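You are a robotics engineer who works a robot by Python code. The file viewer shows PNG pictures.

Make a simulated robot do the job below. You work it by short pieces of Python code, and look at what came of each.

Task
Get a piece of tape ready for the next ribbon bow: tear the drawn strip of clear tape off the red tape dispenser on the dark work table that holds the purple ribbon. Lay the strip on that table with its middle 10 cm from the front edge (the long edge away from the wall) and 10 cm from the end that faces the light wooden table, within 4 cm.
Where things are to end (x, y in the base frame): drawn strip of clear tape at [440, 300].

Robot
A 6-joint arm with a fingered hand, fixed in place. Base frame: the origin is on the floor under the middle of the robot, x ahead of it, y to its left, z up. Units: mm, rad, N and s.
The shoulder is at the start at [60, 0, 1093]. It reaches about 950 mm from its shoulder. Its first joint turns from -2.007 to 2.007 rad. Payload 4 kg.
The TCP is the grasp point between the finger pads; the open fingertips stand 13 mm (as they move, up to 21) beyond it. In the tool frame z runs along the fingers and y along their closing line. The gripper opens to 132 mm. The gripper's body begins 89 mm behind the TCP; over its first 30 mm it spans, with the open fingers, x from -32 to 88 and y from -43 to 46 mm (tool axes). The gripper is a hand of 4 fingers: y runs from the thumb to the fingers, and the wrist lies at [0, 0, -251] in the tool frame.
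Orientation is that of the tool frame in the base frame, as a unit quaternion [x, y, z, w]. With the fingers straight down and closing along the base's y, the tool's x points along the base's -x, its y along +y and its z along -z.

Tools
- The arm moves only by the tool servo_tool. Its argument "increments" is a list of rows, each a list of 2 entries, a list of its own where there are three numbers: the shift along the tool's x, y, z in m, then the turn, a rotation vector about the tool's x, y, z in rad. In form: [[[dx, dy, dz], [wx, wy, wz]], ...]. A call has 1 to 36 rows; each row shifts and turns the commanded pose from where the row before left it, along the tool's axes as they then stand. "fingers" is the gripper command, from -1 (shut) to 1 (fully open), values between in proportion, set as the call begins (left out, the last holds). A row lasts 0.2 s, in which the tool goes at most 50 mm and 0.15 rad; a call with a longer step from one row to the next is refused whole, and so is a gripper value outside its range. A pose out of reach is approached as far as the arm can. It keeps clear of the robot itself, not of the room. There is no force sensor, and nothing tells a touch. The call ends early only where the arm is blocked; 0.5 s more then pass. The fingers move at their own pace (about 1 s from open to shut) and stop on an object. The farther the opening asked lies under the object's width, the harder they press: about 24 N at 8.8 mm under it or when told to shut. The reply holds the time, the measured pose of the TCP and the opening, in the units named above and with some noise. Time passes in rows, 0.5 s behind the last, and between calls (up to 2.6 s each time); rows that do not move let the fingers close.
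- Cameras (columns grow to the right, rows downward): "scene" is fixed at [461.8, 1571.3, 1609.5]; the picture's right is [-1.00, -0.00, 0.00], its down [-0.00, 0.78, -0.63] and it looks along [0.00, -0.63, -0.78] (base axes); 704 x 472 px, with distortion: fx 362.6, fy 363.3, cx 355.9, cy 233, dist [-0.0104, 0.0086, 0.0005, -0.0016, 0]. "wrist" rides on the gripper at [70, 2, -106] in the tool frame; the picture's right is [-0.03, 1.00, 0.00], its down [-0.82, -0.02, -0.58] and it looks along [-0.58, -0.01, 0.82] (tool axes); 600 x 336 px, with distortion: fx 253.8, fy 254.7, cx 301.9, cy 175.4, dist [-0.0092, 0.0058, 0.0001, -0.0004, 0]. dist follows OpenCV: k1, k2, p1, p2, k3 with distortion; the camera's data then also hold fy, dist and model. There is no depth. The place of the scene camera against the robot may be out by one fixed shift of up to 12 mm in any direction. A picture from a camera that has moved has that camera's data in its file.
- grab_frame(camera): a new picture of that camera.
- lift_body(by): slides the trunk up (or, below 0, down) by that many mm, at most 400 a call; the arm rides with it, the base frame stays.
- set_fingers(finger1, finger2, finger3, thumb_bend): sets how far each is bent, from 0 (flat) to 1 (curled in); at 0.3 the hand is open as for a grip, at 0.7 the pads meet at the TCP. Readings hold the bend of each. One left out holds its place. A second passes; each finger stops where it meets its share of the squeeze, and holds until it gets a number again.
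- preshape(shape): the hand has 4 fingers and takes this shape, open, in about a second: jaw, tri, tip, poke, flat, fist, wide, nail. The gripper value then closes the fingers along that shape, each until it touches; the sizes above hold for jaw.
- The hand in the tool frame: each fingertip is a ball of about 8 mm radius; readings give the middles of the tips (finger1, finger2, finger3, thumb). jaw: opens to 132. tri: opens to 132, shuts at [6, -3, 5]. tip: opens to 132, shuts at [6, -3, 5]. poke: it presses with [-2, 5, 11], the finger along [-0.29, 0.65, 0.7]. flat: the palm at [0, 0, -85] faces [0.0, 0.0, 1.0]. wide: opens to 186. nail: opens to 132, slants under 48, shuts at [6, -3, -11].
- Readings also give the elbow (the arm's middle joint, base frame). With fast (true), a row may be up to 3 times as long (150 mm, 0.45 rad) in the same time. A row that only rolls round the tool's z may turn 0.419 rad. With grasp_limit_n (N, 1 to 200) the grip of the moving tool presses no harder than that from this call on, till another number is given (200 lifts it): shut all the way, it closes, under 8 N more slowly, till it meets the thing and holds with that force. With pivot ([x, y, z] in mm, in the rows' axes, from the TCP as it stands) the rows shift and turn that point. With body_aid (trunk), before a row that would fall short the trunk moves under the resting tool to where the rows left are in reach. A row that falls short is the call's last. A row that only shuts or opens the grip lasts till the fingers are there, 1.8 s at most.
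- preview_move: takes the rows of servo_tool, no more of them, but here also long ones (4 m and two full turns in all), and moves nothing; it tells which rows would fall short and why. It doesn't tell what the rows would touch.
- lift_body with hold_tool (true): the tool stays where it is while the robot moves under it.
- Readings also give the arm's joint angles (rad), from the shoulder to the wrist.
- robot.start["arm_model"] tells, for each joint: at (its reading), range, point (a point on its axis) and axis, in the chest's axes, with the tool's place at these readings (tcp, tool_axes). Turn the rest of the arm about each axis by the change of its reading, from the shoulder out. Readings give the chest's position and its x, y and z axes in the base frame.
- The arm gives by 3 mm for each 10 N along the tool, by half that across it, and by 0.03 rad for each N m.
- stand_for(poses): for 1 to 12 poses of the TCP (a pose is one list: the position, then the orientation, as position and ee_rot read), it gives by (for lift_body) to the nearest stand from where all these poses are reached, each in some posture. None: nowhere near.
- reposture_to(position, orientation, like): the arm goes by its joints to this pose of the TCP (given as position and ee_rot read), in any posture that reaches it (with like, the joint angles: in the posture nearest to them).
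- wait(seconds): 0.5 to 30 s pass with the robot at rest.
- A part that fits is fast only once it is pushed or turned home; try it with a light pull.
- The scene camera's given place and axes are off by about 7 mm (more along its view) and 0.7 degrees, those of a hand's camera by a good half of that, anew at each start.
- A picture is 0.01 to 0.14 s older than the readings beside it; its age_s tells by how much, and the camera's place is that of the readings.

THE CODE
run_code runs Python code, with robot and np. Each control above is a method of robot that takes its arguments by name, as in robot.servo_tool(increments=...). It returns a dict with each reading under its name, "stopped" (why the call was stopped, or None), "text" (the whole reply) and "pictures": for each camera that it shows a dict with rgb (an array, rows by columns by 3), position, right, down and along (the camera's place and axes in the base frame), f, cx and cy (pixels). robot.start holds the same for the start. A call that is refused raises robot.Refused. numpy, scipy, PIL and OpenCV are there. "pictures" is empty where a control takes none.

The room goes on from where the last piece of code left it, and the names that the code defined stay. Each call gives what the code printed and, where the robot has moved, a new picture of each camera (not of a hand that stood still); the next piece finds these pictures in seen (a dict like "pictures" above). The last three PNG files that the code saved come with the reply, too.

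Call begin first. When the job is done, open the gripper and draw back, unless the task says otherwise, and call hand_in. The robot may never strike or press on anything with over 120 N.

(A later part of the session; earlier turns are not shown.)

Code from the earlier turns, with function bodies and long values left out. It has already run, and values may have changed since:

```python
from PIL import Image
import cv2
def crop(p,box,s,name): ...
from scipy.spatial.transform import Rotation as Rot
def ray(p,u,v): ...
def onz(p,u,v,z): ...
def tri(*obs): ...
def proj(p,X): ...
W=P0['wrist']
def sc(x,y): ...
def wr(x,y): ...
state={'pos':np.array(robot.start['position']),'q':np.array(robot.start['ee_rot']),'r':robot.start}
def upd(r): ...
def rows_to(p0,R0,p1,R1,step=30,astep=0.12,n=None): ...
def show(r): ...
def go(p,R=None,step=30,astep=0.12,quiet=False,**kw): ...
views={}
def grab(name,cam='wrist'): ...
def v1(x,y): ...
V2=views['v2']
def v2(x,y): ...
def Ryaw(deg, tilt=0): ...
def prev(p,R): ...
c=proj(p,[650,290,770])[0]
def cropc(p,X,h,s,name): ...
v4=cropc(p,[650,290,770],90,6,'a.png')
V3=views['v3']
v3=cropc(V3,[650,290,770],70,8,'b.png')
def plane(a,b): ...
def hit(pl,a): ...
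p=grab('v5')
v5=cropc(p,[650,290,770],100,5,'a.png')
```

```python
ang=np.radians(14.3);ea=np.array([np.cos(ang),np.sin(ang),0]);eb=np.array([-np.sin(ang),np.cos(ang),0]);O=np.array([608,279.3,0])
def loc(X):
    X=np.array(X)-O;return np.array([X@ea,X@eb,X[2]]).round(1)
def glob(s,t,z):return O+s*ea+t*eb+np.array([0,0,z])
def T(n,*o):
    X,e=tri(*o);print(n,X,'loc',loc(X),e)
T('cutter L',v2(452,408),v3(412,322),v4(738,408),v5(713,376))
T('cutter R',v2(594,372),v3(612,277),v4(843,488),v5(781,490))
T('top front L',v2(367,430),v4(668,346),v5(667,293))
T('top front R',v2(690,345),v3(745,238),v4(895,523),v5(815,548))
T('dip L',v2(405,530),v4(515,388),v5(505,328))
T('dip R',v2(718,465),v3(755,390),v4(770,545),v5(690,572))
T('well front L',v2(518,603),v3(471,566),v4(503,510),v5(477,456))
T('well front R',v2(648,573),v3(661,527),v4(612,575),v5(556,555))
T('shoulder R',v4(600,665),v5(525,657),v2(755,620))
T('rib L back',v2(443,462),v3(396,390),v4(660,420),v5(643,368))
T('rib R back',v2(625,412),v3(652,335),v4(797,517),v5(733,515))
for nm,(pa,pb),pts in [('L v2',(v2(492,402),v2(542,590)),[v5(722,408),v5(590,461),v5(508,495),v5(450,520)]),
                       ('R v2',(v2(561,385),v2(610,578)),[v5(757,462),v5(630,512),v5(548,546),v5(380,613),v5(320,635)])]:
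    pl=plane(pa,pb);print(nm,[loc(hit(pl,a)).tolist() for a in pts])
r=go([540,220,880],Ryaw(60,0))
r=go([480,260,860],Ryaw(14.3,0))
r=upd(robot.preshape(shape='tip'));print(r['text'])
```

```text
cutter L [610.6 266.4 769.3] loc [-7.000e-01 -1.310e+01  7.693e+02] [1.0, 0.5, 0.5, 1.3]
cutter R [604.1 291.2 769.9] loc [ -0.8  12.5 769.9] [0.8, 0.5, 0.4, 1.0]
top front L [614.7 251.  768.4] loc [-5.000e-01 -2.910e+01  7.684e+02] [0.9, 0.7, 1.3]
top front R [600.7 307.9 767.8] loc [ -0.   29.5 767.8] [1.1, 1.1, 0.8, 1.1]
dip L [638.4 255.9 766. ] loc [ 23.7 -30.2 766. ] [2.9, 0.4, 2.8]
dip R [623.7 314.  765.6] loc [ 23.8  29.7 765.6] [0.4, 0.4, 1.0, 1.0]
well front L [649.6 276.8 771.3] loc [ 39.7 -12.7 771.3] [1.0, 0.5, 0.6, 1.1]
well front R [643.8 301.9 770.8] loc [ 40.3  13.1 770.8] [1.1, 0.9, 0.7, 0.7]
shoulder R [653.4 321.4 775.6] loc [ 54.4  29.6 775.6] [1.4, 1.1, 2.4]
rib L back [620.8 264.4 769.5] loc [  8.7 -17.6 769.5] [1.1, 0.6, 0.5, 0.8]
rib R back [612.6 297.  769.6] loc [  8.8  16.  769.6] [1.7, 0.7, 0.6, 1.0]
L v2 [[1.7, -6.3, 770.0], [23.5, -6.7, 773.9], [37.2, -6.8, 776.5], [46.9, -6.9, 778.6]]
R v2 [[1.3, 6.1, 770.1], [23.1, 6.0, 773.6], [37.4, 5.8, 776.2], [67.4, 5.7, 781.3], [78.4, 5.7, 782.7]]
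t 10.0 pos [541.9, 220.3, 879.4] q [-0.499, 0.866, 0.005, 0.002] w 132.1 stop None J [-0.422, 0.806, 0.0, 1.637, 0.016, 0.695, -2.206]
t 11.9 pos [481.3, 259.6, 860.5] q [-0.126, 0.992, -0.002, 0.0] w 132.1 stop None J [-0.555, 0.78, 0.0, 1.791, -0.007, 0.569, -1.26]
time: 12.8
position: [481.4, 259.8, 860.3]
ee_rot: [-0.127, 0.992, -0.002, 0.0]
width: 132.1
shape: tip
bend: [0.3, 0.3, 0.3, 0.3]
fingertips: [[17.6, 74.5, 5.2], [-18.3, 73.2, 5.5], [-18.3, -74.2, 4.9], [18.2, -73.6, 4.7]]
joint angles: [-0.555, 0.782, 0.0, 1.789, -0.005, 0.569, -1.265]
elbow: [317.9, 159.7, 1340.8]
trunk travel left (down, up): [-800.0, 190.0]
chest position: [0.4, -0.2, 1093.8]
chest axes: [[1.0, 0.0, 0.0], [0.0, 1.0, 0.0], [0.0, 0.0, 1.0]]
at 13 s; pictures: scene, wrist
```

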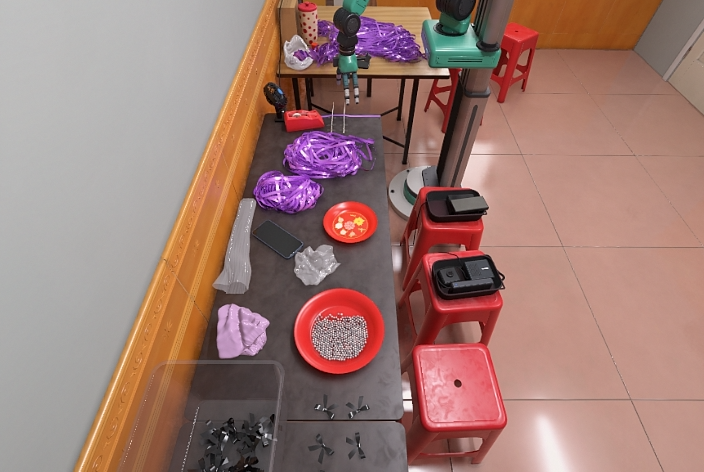

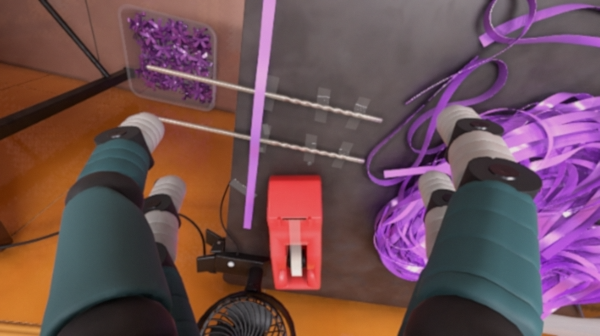

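```python
Z=[[0,0,0],[0,0,0]]
def fing(f,n=1,**kw):
    r=upd(robot.servo_tool(increments=[Z]*n,fingers=f,**kw));print(f,r['width'],r['bend'],r['fingertips']);return r
ims=[]
for sh in ['tip','nail']:
    if sh=='nail': upd(robot.preshape(shape='nail'))
    print(sh)
    for f in [-0.3,-0.55,-0.7,-0.82,-1]:
        fing(f)
        if f in(-0.55,-0.82,-1):
            p=grab(sh+str(f));ims.append(p['rgb'][60:300,170:430])
im=np.vstack([np.hstack(ims[:3]),np.hstack(ims[3:])])
Image.fromarray(im.astype(np.uint8)).resize((im.shape[1]*2,im.shape[0]*2),Image.BICUBIC).save('a.png')
```

```text
tip
-0.3 42.8 [0.6, 0.6, 0.6, 0.56] [[17.7, 26.1, 3.5], [-18.1, 26.3, 3.9], [-18.0, -25.7, 4.2], [17.5, -29.1, 5.5]]
-0.55 27.5 [0.62, 0.62, 0.62, 0.61] [[18.1, 20.1, 4.8], [-18.2, 21.1, 4.8], [-18.1, -21.3, 4.3], [18.0, -22.0, 5.2]]
-0.7 19.8 [0.65, 0.65, 0.65, 0.64] [[17.8, 15.8, 5.0], [-18.2, 15.3, 5.1], [-17.4, -15.9, 4.3], [18.0, -17.6, 4.5]]
-0.82 12.4 [0.68, 0.67, 0.67, 0.66] [[18.3, 13.0, 5.3], [-18.6, 13.1, 4.3], [-17.9, -12.7, 5.2], [17.7, -14.2, 4.8]]
-1 0.0 [0.71, 0.71, 0.71, 0.7] [[17.2, 5.5, 4.5], [-18.2, 5.2, 5.0], [-17.8, -4.8, 4.6], [17.9, -5.3, 4.7]]
nail
-0.3 47.4 [0.6, 0.6, 0.6, 0.42] [[18.4, 30.7, -10.9], [-17.7, 31.6, -11.0], [-17.8, -31.6, -11.3], [17.7, -31.1, -10.9]]
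-0.55 28.8 [0.66, 0.66, 0.66, 0.5] [[18.7, 22.1, -10.8], [-18.4, 21.3, -10.9], [-18.5, -22.5, -12.0], [18.3, -22.2, -10.1]]
-0.7 18.5 [0.7, 0.7, 0.7, 0.53] [[17.8, 17.4, -11.0], [-18.1, 16.5, -10.5], [-17.8, -18.1, -11.2], [18.3, -18.0, -11.3]]
-0.82 11.4 [0.73, 0.73, 0.73, 0.57] [[19.2, 11.6, -10.2], [-18.3, 12.7, -11.6], [-18.4, -13.3, -11.9], [18.7, -14.2, -10.9]]
-1 0.0 [0.76, 0.76, 0.76, 0.86] [[18.2, 4.9, -10.3], [-18.4, 6.6, -10.8], [-18.0, -6.3, -10.7], [18.1, -5.9, -11.4]]
at 27 s; pictures: scene, wrist, a.png
```

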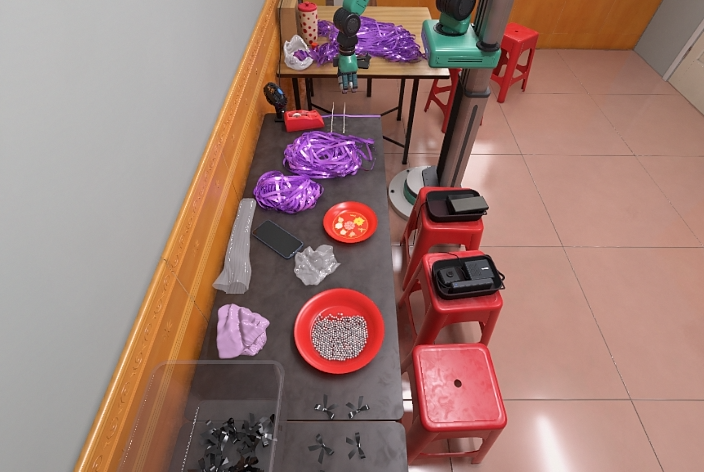

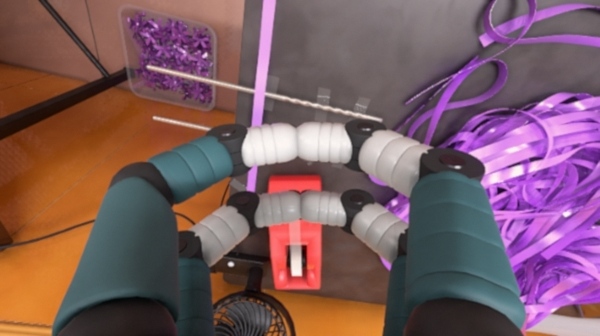

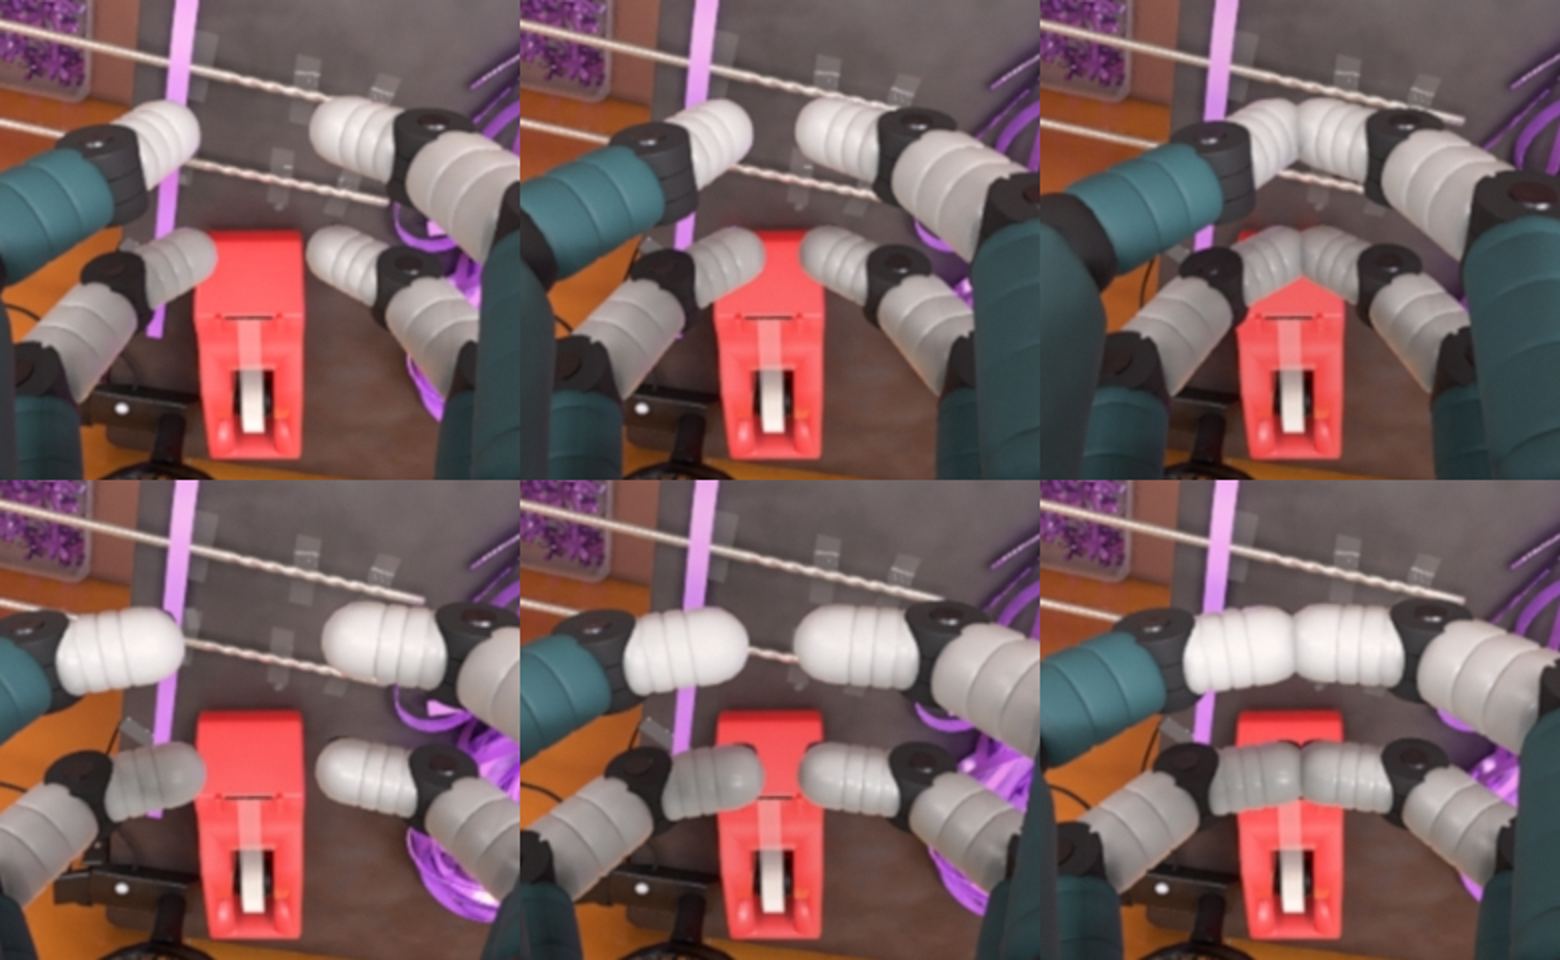

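```python
def toolpts(r,pts):
    return np.array(r['position'])+Rot.from_quat(r['ee_rot']).apply(np.array(pts,float))
def overlay(p,box,s,name,circles=(),lines=(),rad=8):
    im=Image.fromarray(p['rgb'].astype(np.uint8)).crop(box);im=np.array(im.resize((im.width*s,im.height*s),Image.BICUBIC))
    f=lambda uv:tuple(int(round(a)) for a in ((uv[0]+.5-box[0])*s,(uv[1]+.5-box[1])*s))
    for X in circles:
        X=np.array(X);d=X-p['position'];L=np.linalg.norm(d);d=d/L
        a=np.cross(d,[0.3,0.5,0.1]);a/=np.linalg.norm(a);b=np.cross(d,a)
        pts=[X+rad*(np.cos(t)*a+np.sin(t)*b) for t in np.linspace(0,2*np.pi,40)]
        cv2.polylines(im,[np.array([f(u) for u in proj(p,pts)])],False,(0,255,0),1)
        cv2.circle(im,f(proj(p,X)[0]),2,(0,255,0),-1)
    for l in lines:
        cv2.polylines(im,[np.array([f(u) for u in proj(p,l)])],False,(0,255,255),1)
    Image.fromarray(im).save(name)
r=fing(-0.7)
r=robot.grab_frame(camera='wrist');print(r.keys());p=r['pictures']['wrist']
rr=state['r']
overlay(p,(220,100,380,250),7,'a.png',toolpts(rr,rr['fingertips']))
upd(robot.preshape(shape='tip'))
rr=fing(-0.6);rr=fing(-0.6)
p=grab('c2')
overlay(p,(220,90,380,240),7,'b.png',toolpts(rr,rr['fingertips']))
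Rm=Rot.from_quat(rr['ee_rot']);print(Rm.inv().apply(p['position']-rr['position']))
```

```text
-0.7 19.2 [0.7, 0.7, 0.7, 0.54] [[17.6, 18.8, -11.5], [-17.6, 16.6, -10.1], [-17.9, -19.3, -11.1], [18.5, -18.2, -11.3]]
dict_keys(['stopped', 'text', 'taken', 'pictures'])
-0.6 24.3 [0.65, 0.65, 0.65, 0.62] [[17.9, 15.4, 4.3], [-17.7, 16.8, 4.2], [-18.3, -16.5, 3.8], [18.2, -20.4, 4.6]]
-0.6 25.3 [0.63, 0.62, 0.63, 0.63] [[17.6, 20.0, 5.2], [-17.8, 20.6, 4.9], [-18.1, -19.9, 4.1], [17.0, -21.0, 5.4]]
[  72.07913921    0.75979452 -106.56725765]
at 32 s; pictures: scene, wrist, a.png, b.png
```

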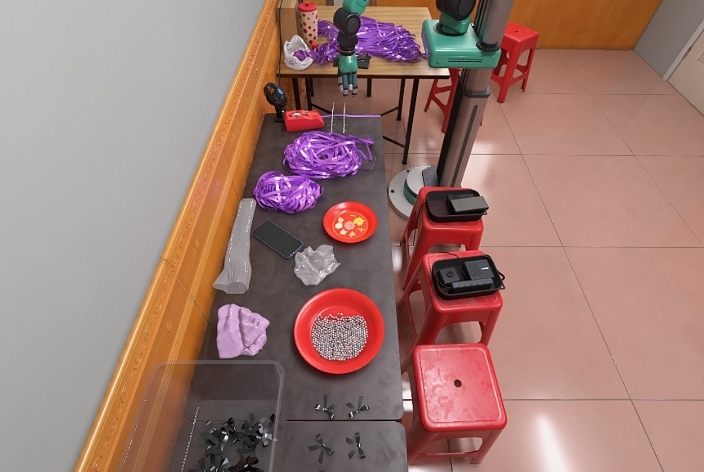

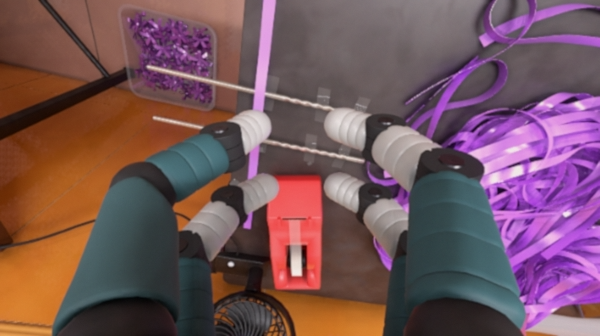

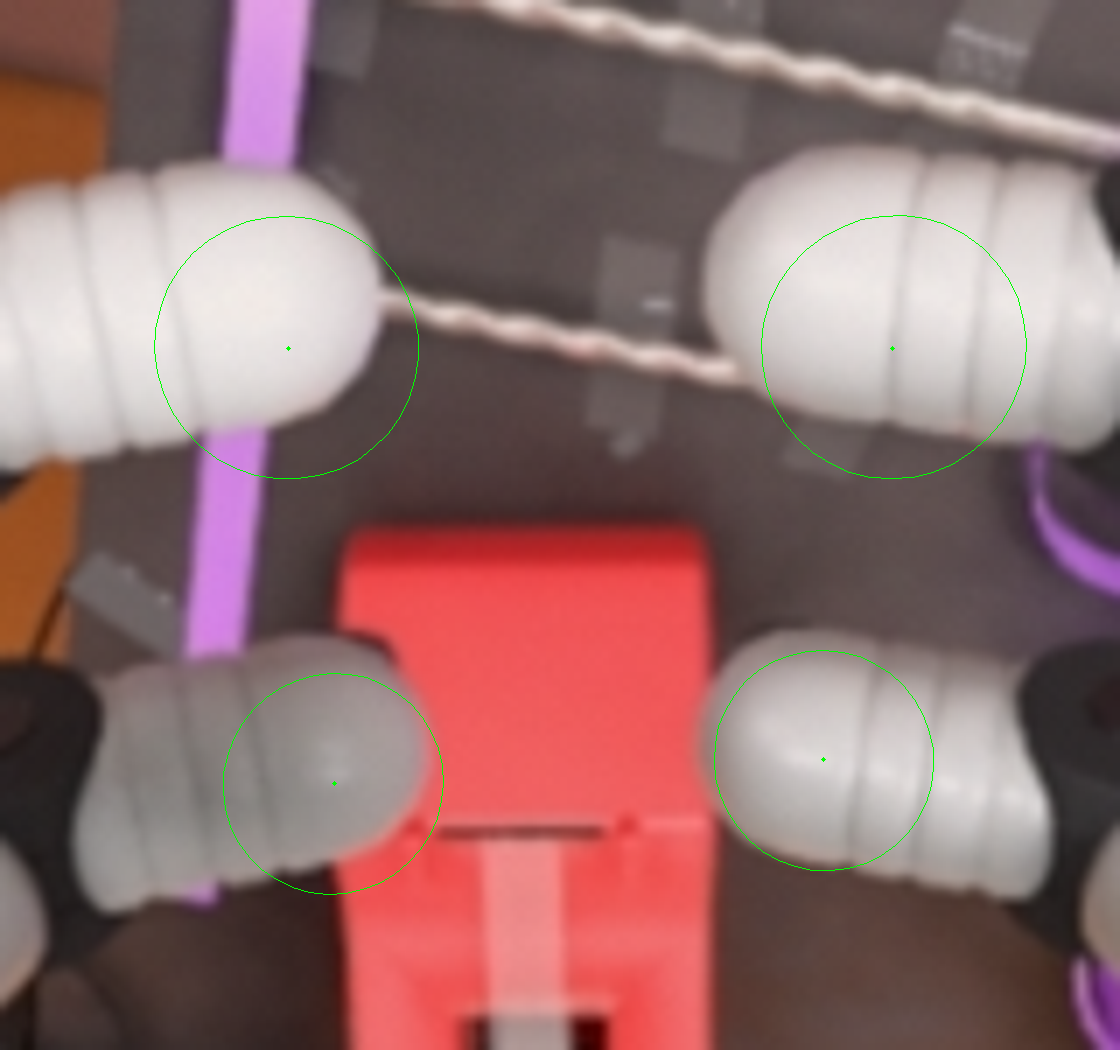

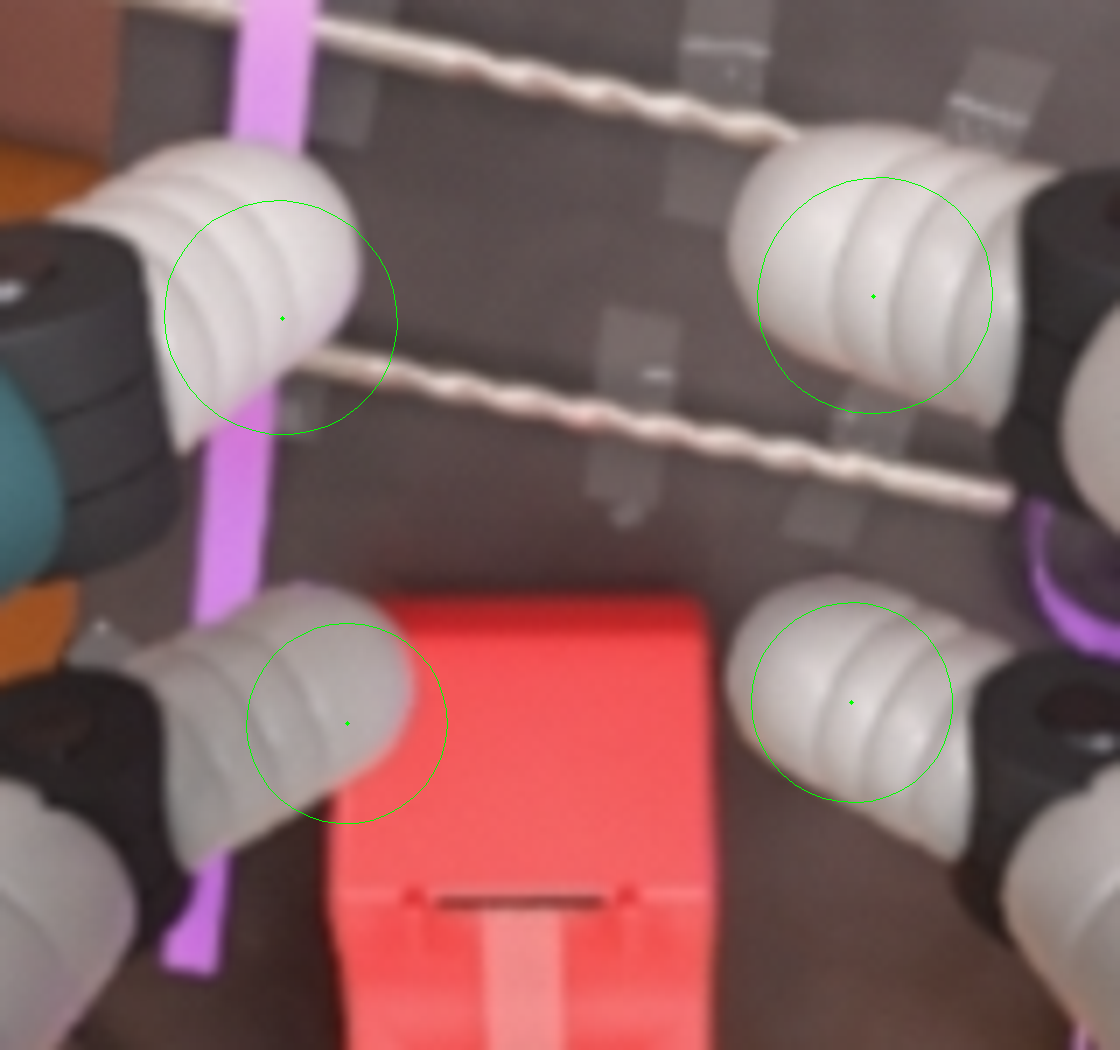

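```python
from scipy.optimize import least_squares
def camR(p):return np.stack([p['right'],p['down'],p['along']],1)
Rt=Rot.from_quat(robot.start['ee_rot'])
Rtc=Rt.inv().as_matrix()@camR(W);ttc=Rt.inv().apply(W['position']-np.array(robot.start['position']))
print(Rtc.round(4),ttc)
ttc=np.array([70.2,2.0,-106.3])
def corr(p,x):
    q=dict(p);R=camR(p);q['position']=np.array(p['position'])+R@x[:3]
    R2=R@Rot.from_rotvec(x[3:6]).as_matrix();q['right'],q['down'],q['along']=R2.T;return q
Ptool=dict(W);Ptool['position']=ttc;Ptool['right'],Ptool['down'],Ptool['along']=Rtc.T
A=lambda x,y:(220+x/7-.5,100+y/7-.5);B=lambda x,y:(220+x/7-.5,90+y/7-.5)
tipobs=[([18,18.0,-11],A(838,280)),([-18,17,-11],A(810,740)),([-18,-18.6,-11],A(318,746)),([18,-18.0,-11],A(250,296)),
        ([18,20.2,4.8],B(846,241)),([-18,20.4,4.8],B(829,677)),([-18,-20.2,4.5],B(313,684)),([18,-21,5],B(243,256))]
pts=[[v1(467,625),wr(508,670),v2(452,408),v3(412,322),v4(738,408),v5(713,376)],
[v1(579,601),wr(597,656),v2(594,372),v3(612,277),v4(843,488),v5(781,490)],
[v2(690,345),v3(745,238),v4(895,523),v5(815,548)],
[v2(518,603),v3(471,566),v4(503,510),v5(477,456)],
[v2(648,573),v3(661,527),v4(612,575),v5(556,555)],
[v2(443,462),v3(396,390),v4(660,420),v5(643,368)],
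[v2(625,412),v3(652,335),v4(797,517),v5(733,515)],
[v1(357,738),wr(389,717),v2(317,640),v3(126,574),v4(141,85),v5(215,38)],
[v1(327,919),wr(356,879),v2(284,881),v3(55,900),(views['v5'],79,112)],
[v1(797,278),wr(797,368),(V2,378,30.5),(V3,414.5,79),(views['v5'],354,201)],
]
X0=np.array([tri(*o)[0] for o in pts])
def res(x):
    out=list(x[:3]/3)+list(x[3:6]/0.006)
    q=corr(Ptool,x)
    for X,uv in tipobs:out+=list((proj(q,X)[0]-uv)/1.2)
    Xs=x[6:].reshape(-1,3)
    for X,o in zip(Xs,pts):
        for p,u,v in o:out+=list((proj(corr(p,x),X)[0]-(u,v))/1.0)
    return np.array(out)
sol=least_squares(res,np.r_[np.zeros(6),X0.ravel()],x_scale=np.r_[1,1,1,.005,.005,.005,np.ones(X0.size)])
xc=sol.x[:6];print(xc,np.sqrt(np.mean(sol.fun**2)));print(sol.fun[6:22].round(1))
print(np.sqrt(np.diag(np.linalg.inv(sol.jac.T@sol.jac)))[:9])
np.set_printoptions(suppress=True)
for a,b in zip(X0,sol.x[6:].reshape(-1,3)):print(a,b.round(1),loc(b))
```

```text
[[-0.0265 -0.8162 -0.5773]
 [ 0.9997 -0.0195 -0.0182]
 [ 0.0036 -0.5775  0.8164]] [  70.            2.91319439 -106.59438681]
[ 1.90055505e+00  2.11073528e+00 -8.80808428e-01  8.72978162e-04
 -3.75324924e-03  4.62771942e-03] 0.5030008523209738
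[ 0.4  0.9 -1.1 -0.9 -0.5 -0.4  0.5  0.9  0.   0.9 -0.6 -1.   0.6 -0.1
  0.4  1. ]
[0.43848204 0.40642694 0.71851841 0.00268646 0.00262904 0.00297682
 0.52303245 0.63102216 0.98960257]
[610.9 267.2 768.2] [610.6 267.7 771.3] [ -0.4 -11.9 771.3]
[604.3 292.1 768.9] [604.3 292.6 771.9] [ -0.3  13.8 771.9]
[600.7 307.9 767.8] [600.8 308.7 770.3] [  0.3  30.3 770.3]
[649.6 276.8 771.3] [649.5 277.7 773.5] [ 39.8 -11.8 773.5]
[643.8 301.9 770.8] [643.7 302.6 773.2] [ 40.3  13.7 773.2]
[620.8 264.4 769.5] [620.6 265.3 771.8] [  8.8 -16.7 771.8]
[612.6 297.  769.6] [612.6 297.8 772. ] [  9.   16.7 772. ]
[691.4 227.9 718. ] [690.6 228.3 720.8] [ 67.5 -69.9 720.8]
[756.7 213.3 733.3] [755.9 213.5 736.4] [ 127.1 -100.3  736.4]
[546.2 346.3 722.6] [547.2 346.6 726. ] [-42.3  80.3 726. ]
at 32 s; pictures: none, as the robot has not moved
```

```python
def grab(name,cam='wrist'):
    r=robot.grab_frame(camera=cam);p=r['pictures'][cam]
    if cam=='wrist':p=corr(p,xc)
    views[name]=p;return p
upd(robot.preshape(shape='nail'));fing(-0.6)
Rg=Ryaw(14.3,10)
FP=np.array([-18,0,-11.])
def goFP(X,R=None,fix=2,**kw):
    R=Rg if R is None else R
    tgt=np.array(X)-R.apply(FP)
    r=go(tgt,R,quiet=True,**kw)
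    rr=state['r'];print('FP',loc(toolpts(rr,FP)),'rot err',(R.inv()*Rot.from_quat(rr['ee_rot'])).as_rotvec().round(3),rr['stopped'],'w',rr['width'])
    return r
goFP(glob(22,0.5,850))
goFP(glob(22,0.5,803),step=15)
p=grab('h1');rr=state['r']
tape=[glob(1,-5.7,772.3),glob(70,-5.7,784),glob(70,6.7,784),glob(1,6.7,772.3),glob(1,-5.7,772.3)]
overlay(p,(220,110,380,270),7,'a.png',toolpts(rr,rr['fingertips']),[tape]);print(rr['text'])
```

```text
-0.6 25.5 [0.69, 0.69, 0.7, 0.51] [[17.8, 18.5, -11.8], [-17.8, 18.6, -11.6], [-17.9, -18.5, -12.1], [17.9, -22.6, -11.3]]
FP [ 23.    1.6 849.2] rot err [ 0.    -0.001  0.002] None w 25.3
FP [ 21.4  -2.9 802.2] rot err [-0.002 -0.003  0.002] None w 25.3
time: 37.5
position: [614.2, 277.9, 788.2]
ee_rot: [-0.123, 0.988, 0.012, 0.088]
width: 25.3
shape: nail
bend: [0.67, 0.67, 0.68, 0.52]
fingertips: [[18.4, 20.6, -11.3], [-17.4, 20.6, -10.9], [-18.4, -20.5, -10.4], [17.7, -21.3, -9.2]]
joint angles: [-0.482, 1.068, 0.0, 1.401, -0.084, 0.499, -1.267]
elbow: [378.3, 168.0, 1246.8]
joints allow a turn about the tool's z of: [4.189, -1.745]
trunk travel left (down, up): [-800.0, 190.0]
chest position: [0.3, -0.3, 1093.8]
chest axes: [[1.0, 0.0, 0.0001], [0.0, 1.0, 0.0001], [-0.0001, -0.0001, 1.0]]
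at 37 s; pictures: scene, wrist, a.png
```

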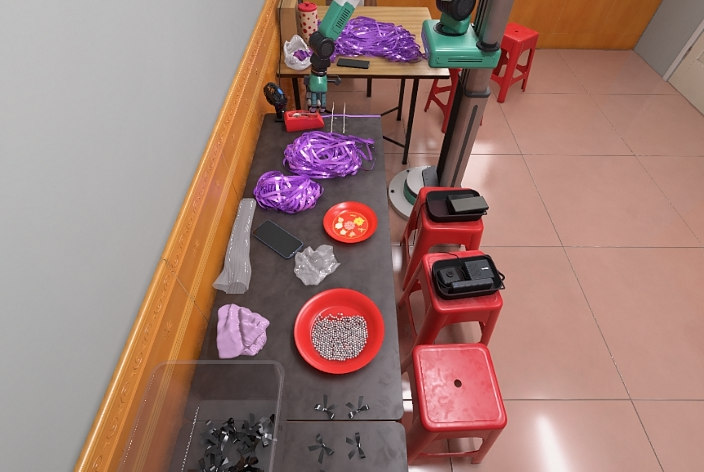

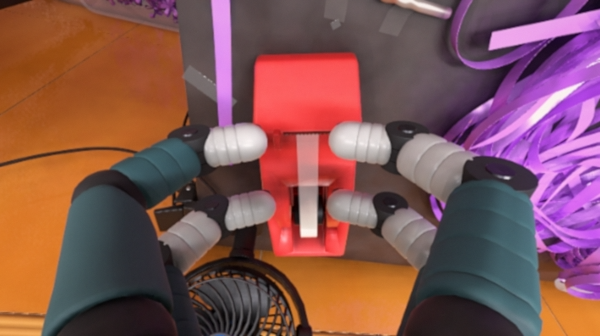

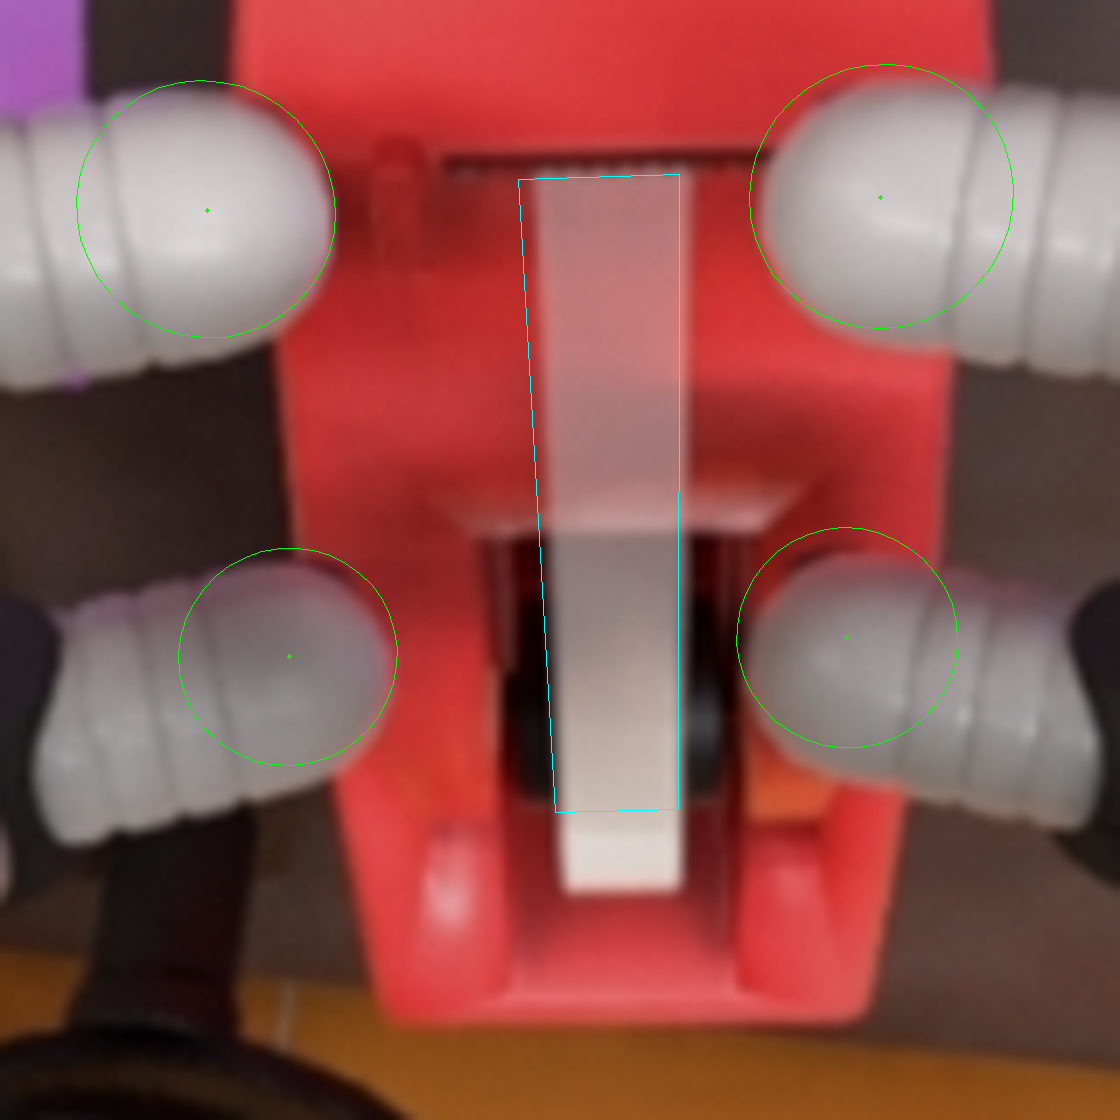

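```python
goFP(glob(22,1.3,795),step=8)
goFP(glob(22,1.3,787),step=8)
goFP(glob(22,1.3,787),step=8)
p=grab('h2');rr=state['r']
tape=[glob(1,-4.8,772.3),glob(70,-4.8,784),glob(70,7.4,784),glob(1,7.4,772.3),glob(1,-4.8,772.3)]
overlay(p,(220,110,380,270),7,'a.png',toolpts(rr,rr['fingertips']),[tape]);print([loc(x) for x in toolpts(rr,rr['fingertips'])])
```

```text
FP [ 21.8   4.1 796.5] rot err [ 0.001  0.003 -0.006] None w 25.3
FP [ 21.1   1.1 787.1] rot err [0.006 0.002 0.006] None w 25.3
FP [ 21.2   0.1 787.1] rot err [-0.005  0.    -0.004] None w 25.3
[array([-14.8,  20.6, 781.1]), array([ 20.5,  20.7, 786.9]), array([ 21.8, -20.4, 786.4]), array([-13.5, -21.3, 779. ])]
at 40 s; pictures: scene, wrist, a.png
```

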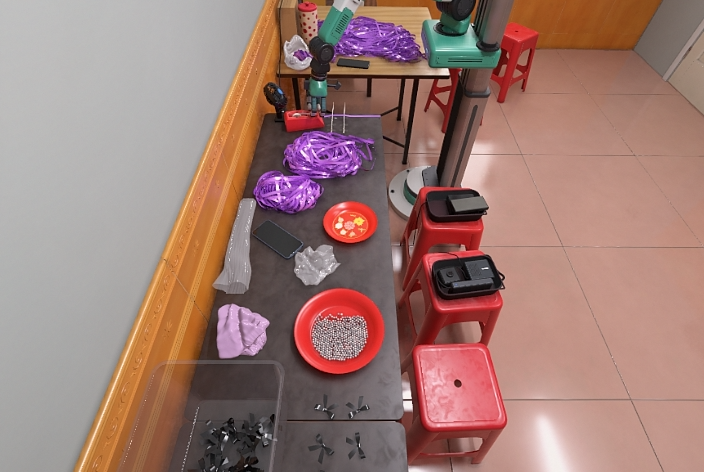

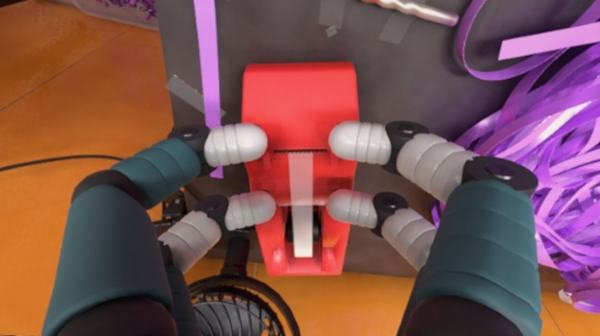

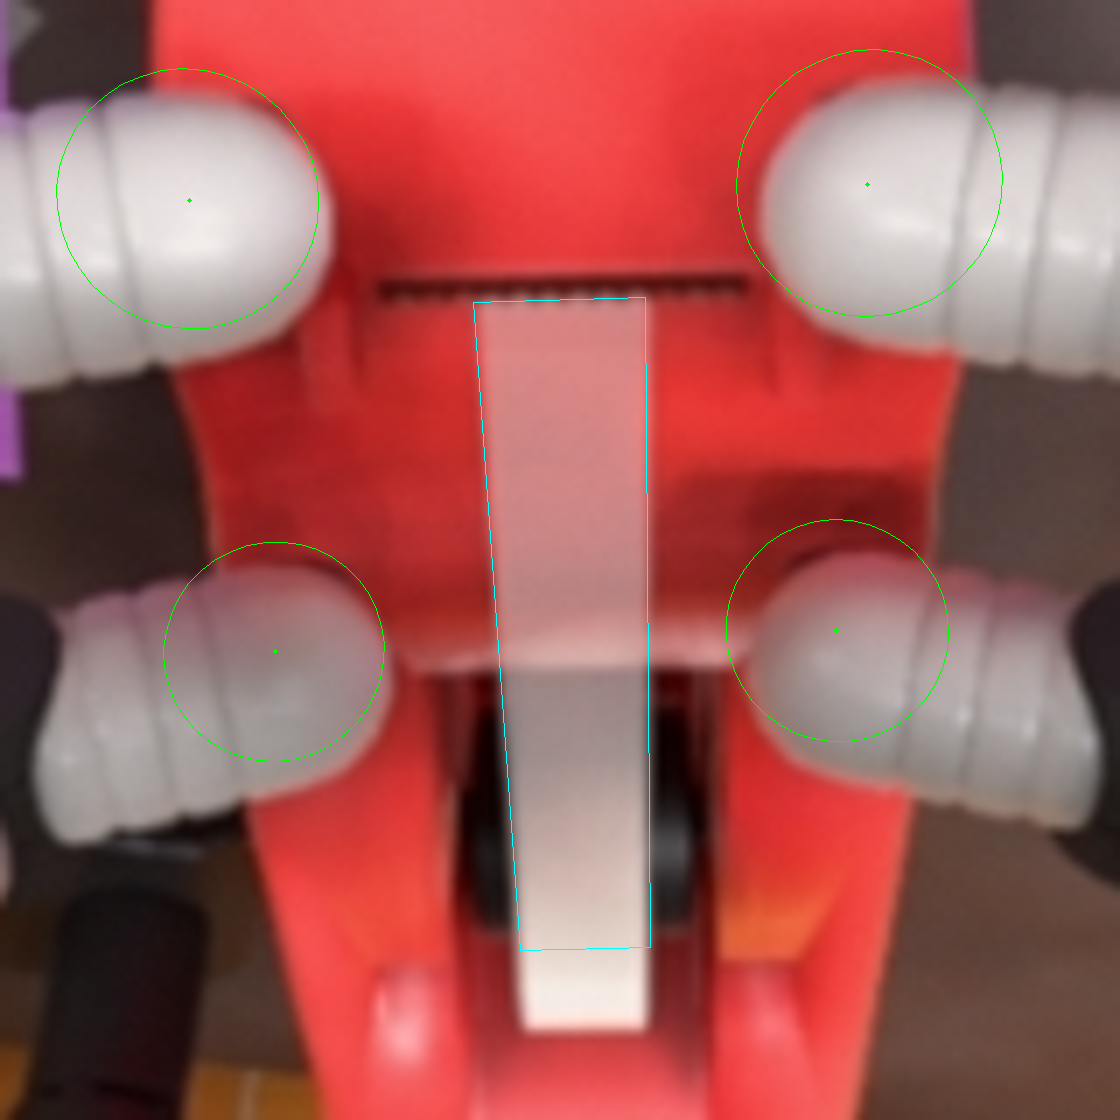

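```python
def rel(d,n=1,R=None,rot=(0,0,0),**kw):
    # shift d (base axes, mm) of the commanded pose
    R=Rg if R is None else R
    dd=(R.inv().apply(np.array(d,float))/n/1000).tolist()
    r=upd(robot.servo_tool(increments=[[dd,[0,0,0]]]*n,**kw))
    print('FP',loc(toolpts(r,FP)),'w',r['width'],r['stopped'],'tips',r['fingertips']);return r
def look(name,box=(220,110,380,270),s=7,fn='a.png'):
    p=grab(name);crop(p,box,s,fn);return p
rel([0,0,-6],3)
look('h3',fn='b.png')
rel([0,0,-4.5]+0.5*ea,3)
p=look('h4')
```

```text
FP [ 22.    1.1 781.6] w 25.3 None tips [[18.4, 20.6, -11.3], [-17.4, 20.6, -10.9], [-18.4, -20.5, -10.4], [17.7, -21.3, -9.2]]
FP [ 22.2   1.6 776. ] w 25.5 None tips [[18.4, 20.6, -11.3], [-17.4, 20.6, -10.9], [-18.4, -20.5, -10.4], [17.7, -21.3, -9.2]]
at 42 s; pictures: scene, wrist, b.png, a.png
```

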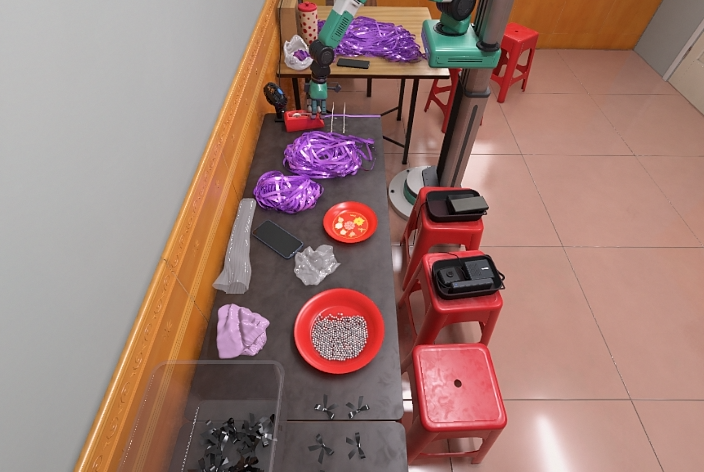

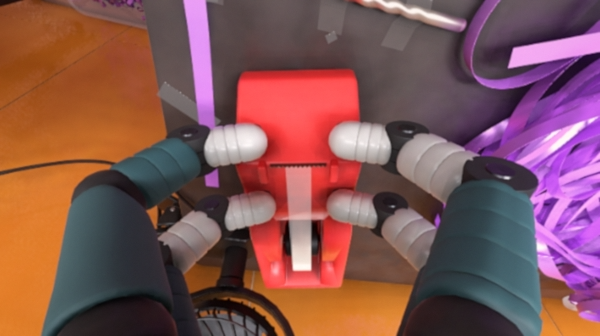

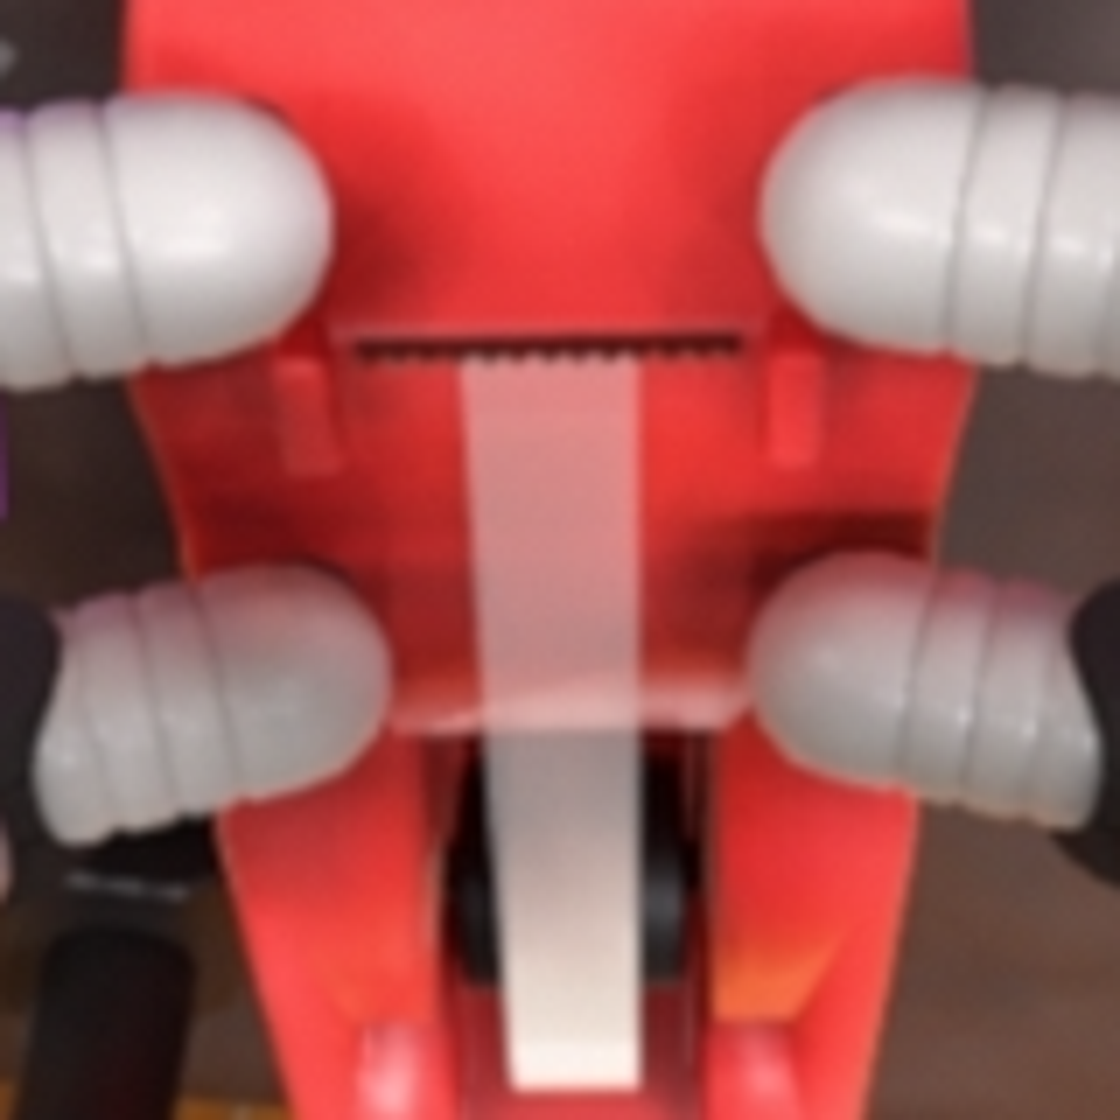

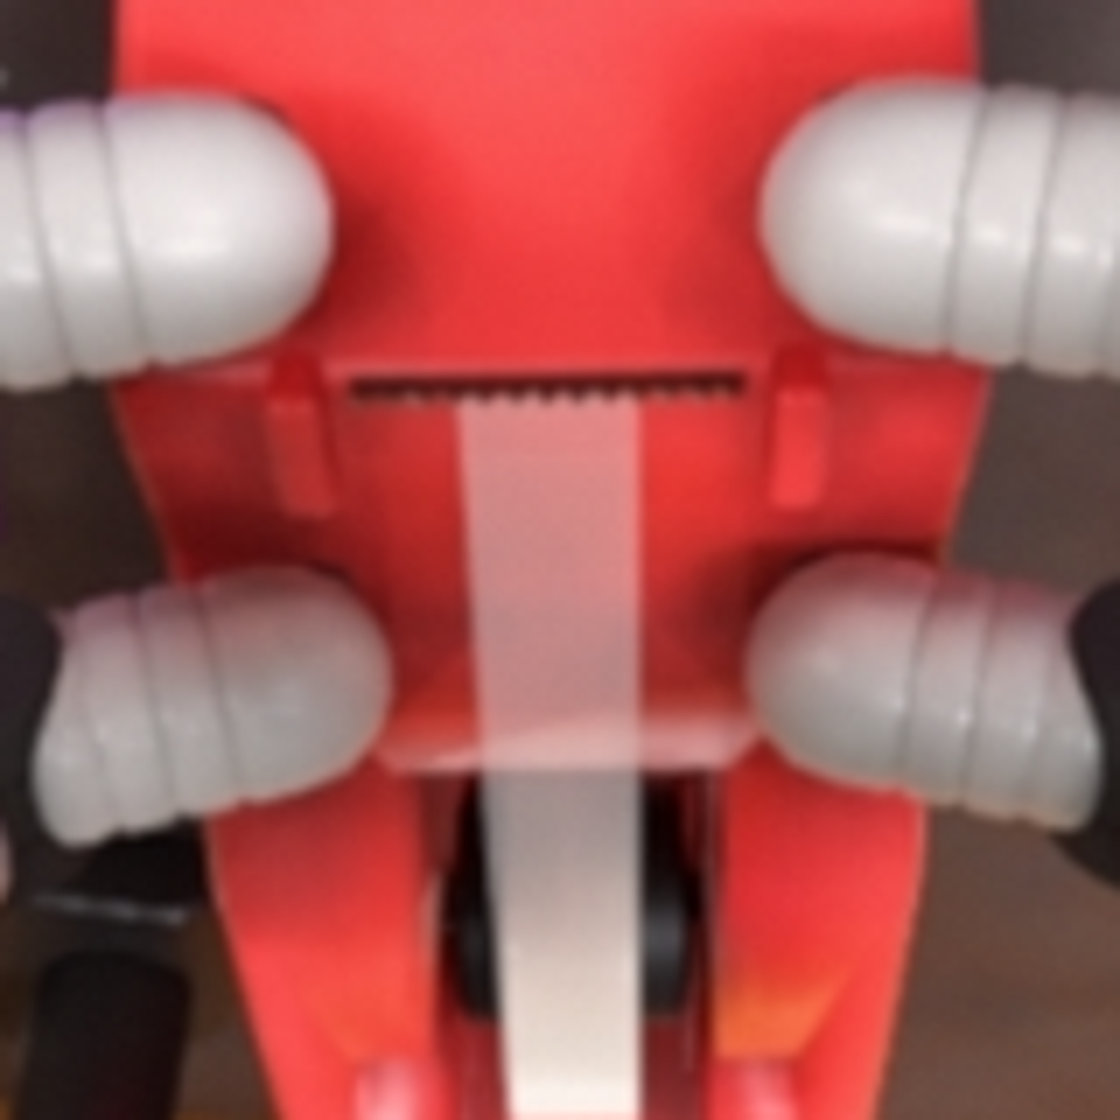

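```python
rel(np.array([0,0,-1.0])-0.4*eb,1)
look('h5',fn='b.png')
r=fing(-1,1,grasp_limit_n=8)
r=fing(-1,3)
print(loc(toolpts(r,FP)))
p=look('h6')
```

```text
FP [ 22.4   1.7 775.5] w 26.1 None tips [[18.4, 20.6, -11.3], [-17.4, 20.6, -10.9], [-18.4, -20.5, -10.4], [17.7, -21.3, -9.2]]
-1 2.7 [0.76, 0.74, 0.73, 0.86] [[17.7, 3.2, -11.1], [-17.9, 9.8, -13.1], [-18.4, -11.9, -12.7], [18.1, -6.9, -10.6]]
-1 3.3 [0.76, 0.74, 0.73, 0.87] [[17.9, 3.9, -12.4], [-17.7, 11.4, -12.3], [-17.9, -12.1, -12.4], [18.4, -7.9, -11.5]]
[ 21.8   2.5 776.2]
at 45 s; pictures: scene, wrist, b.png, a.png
```

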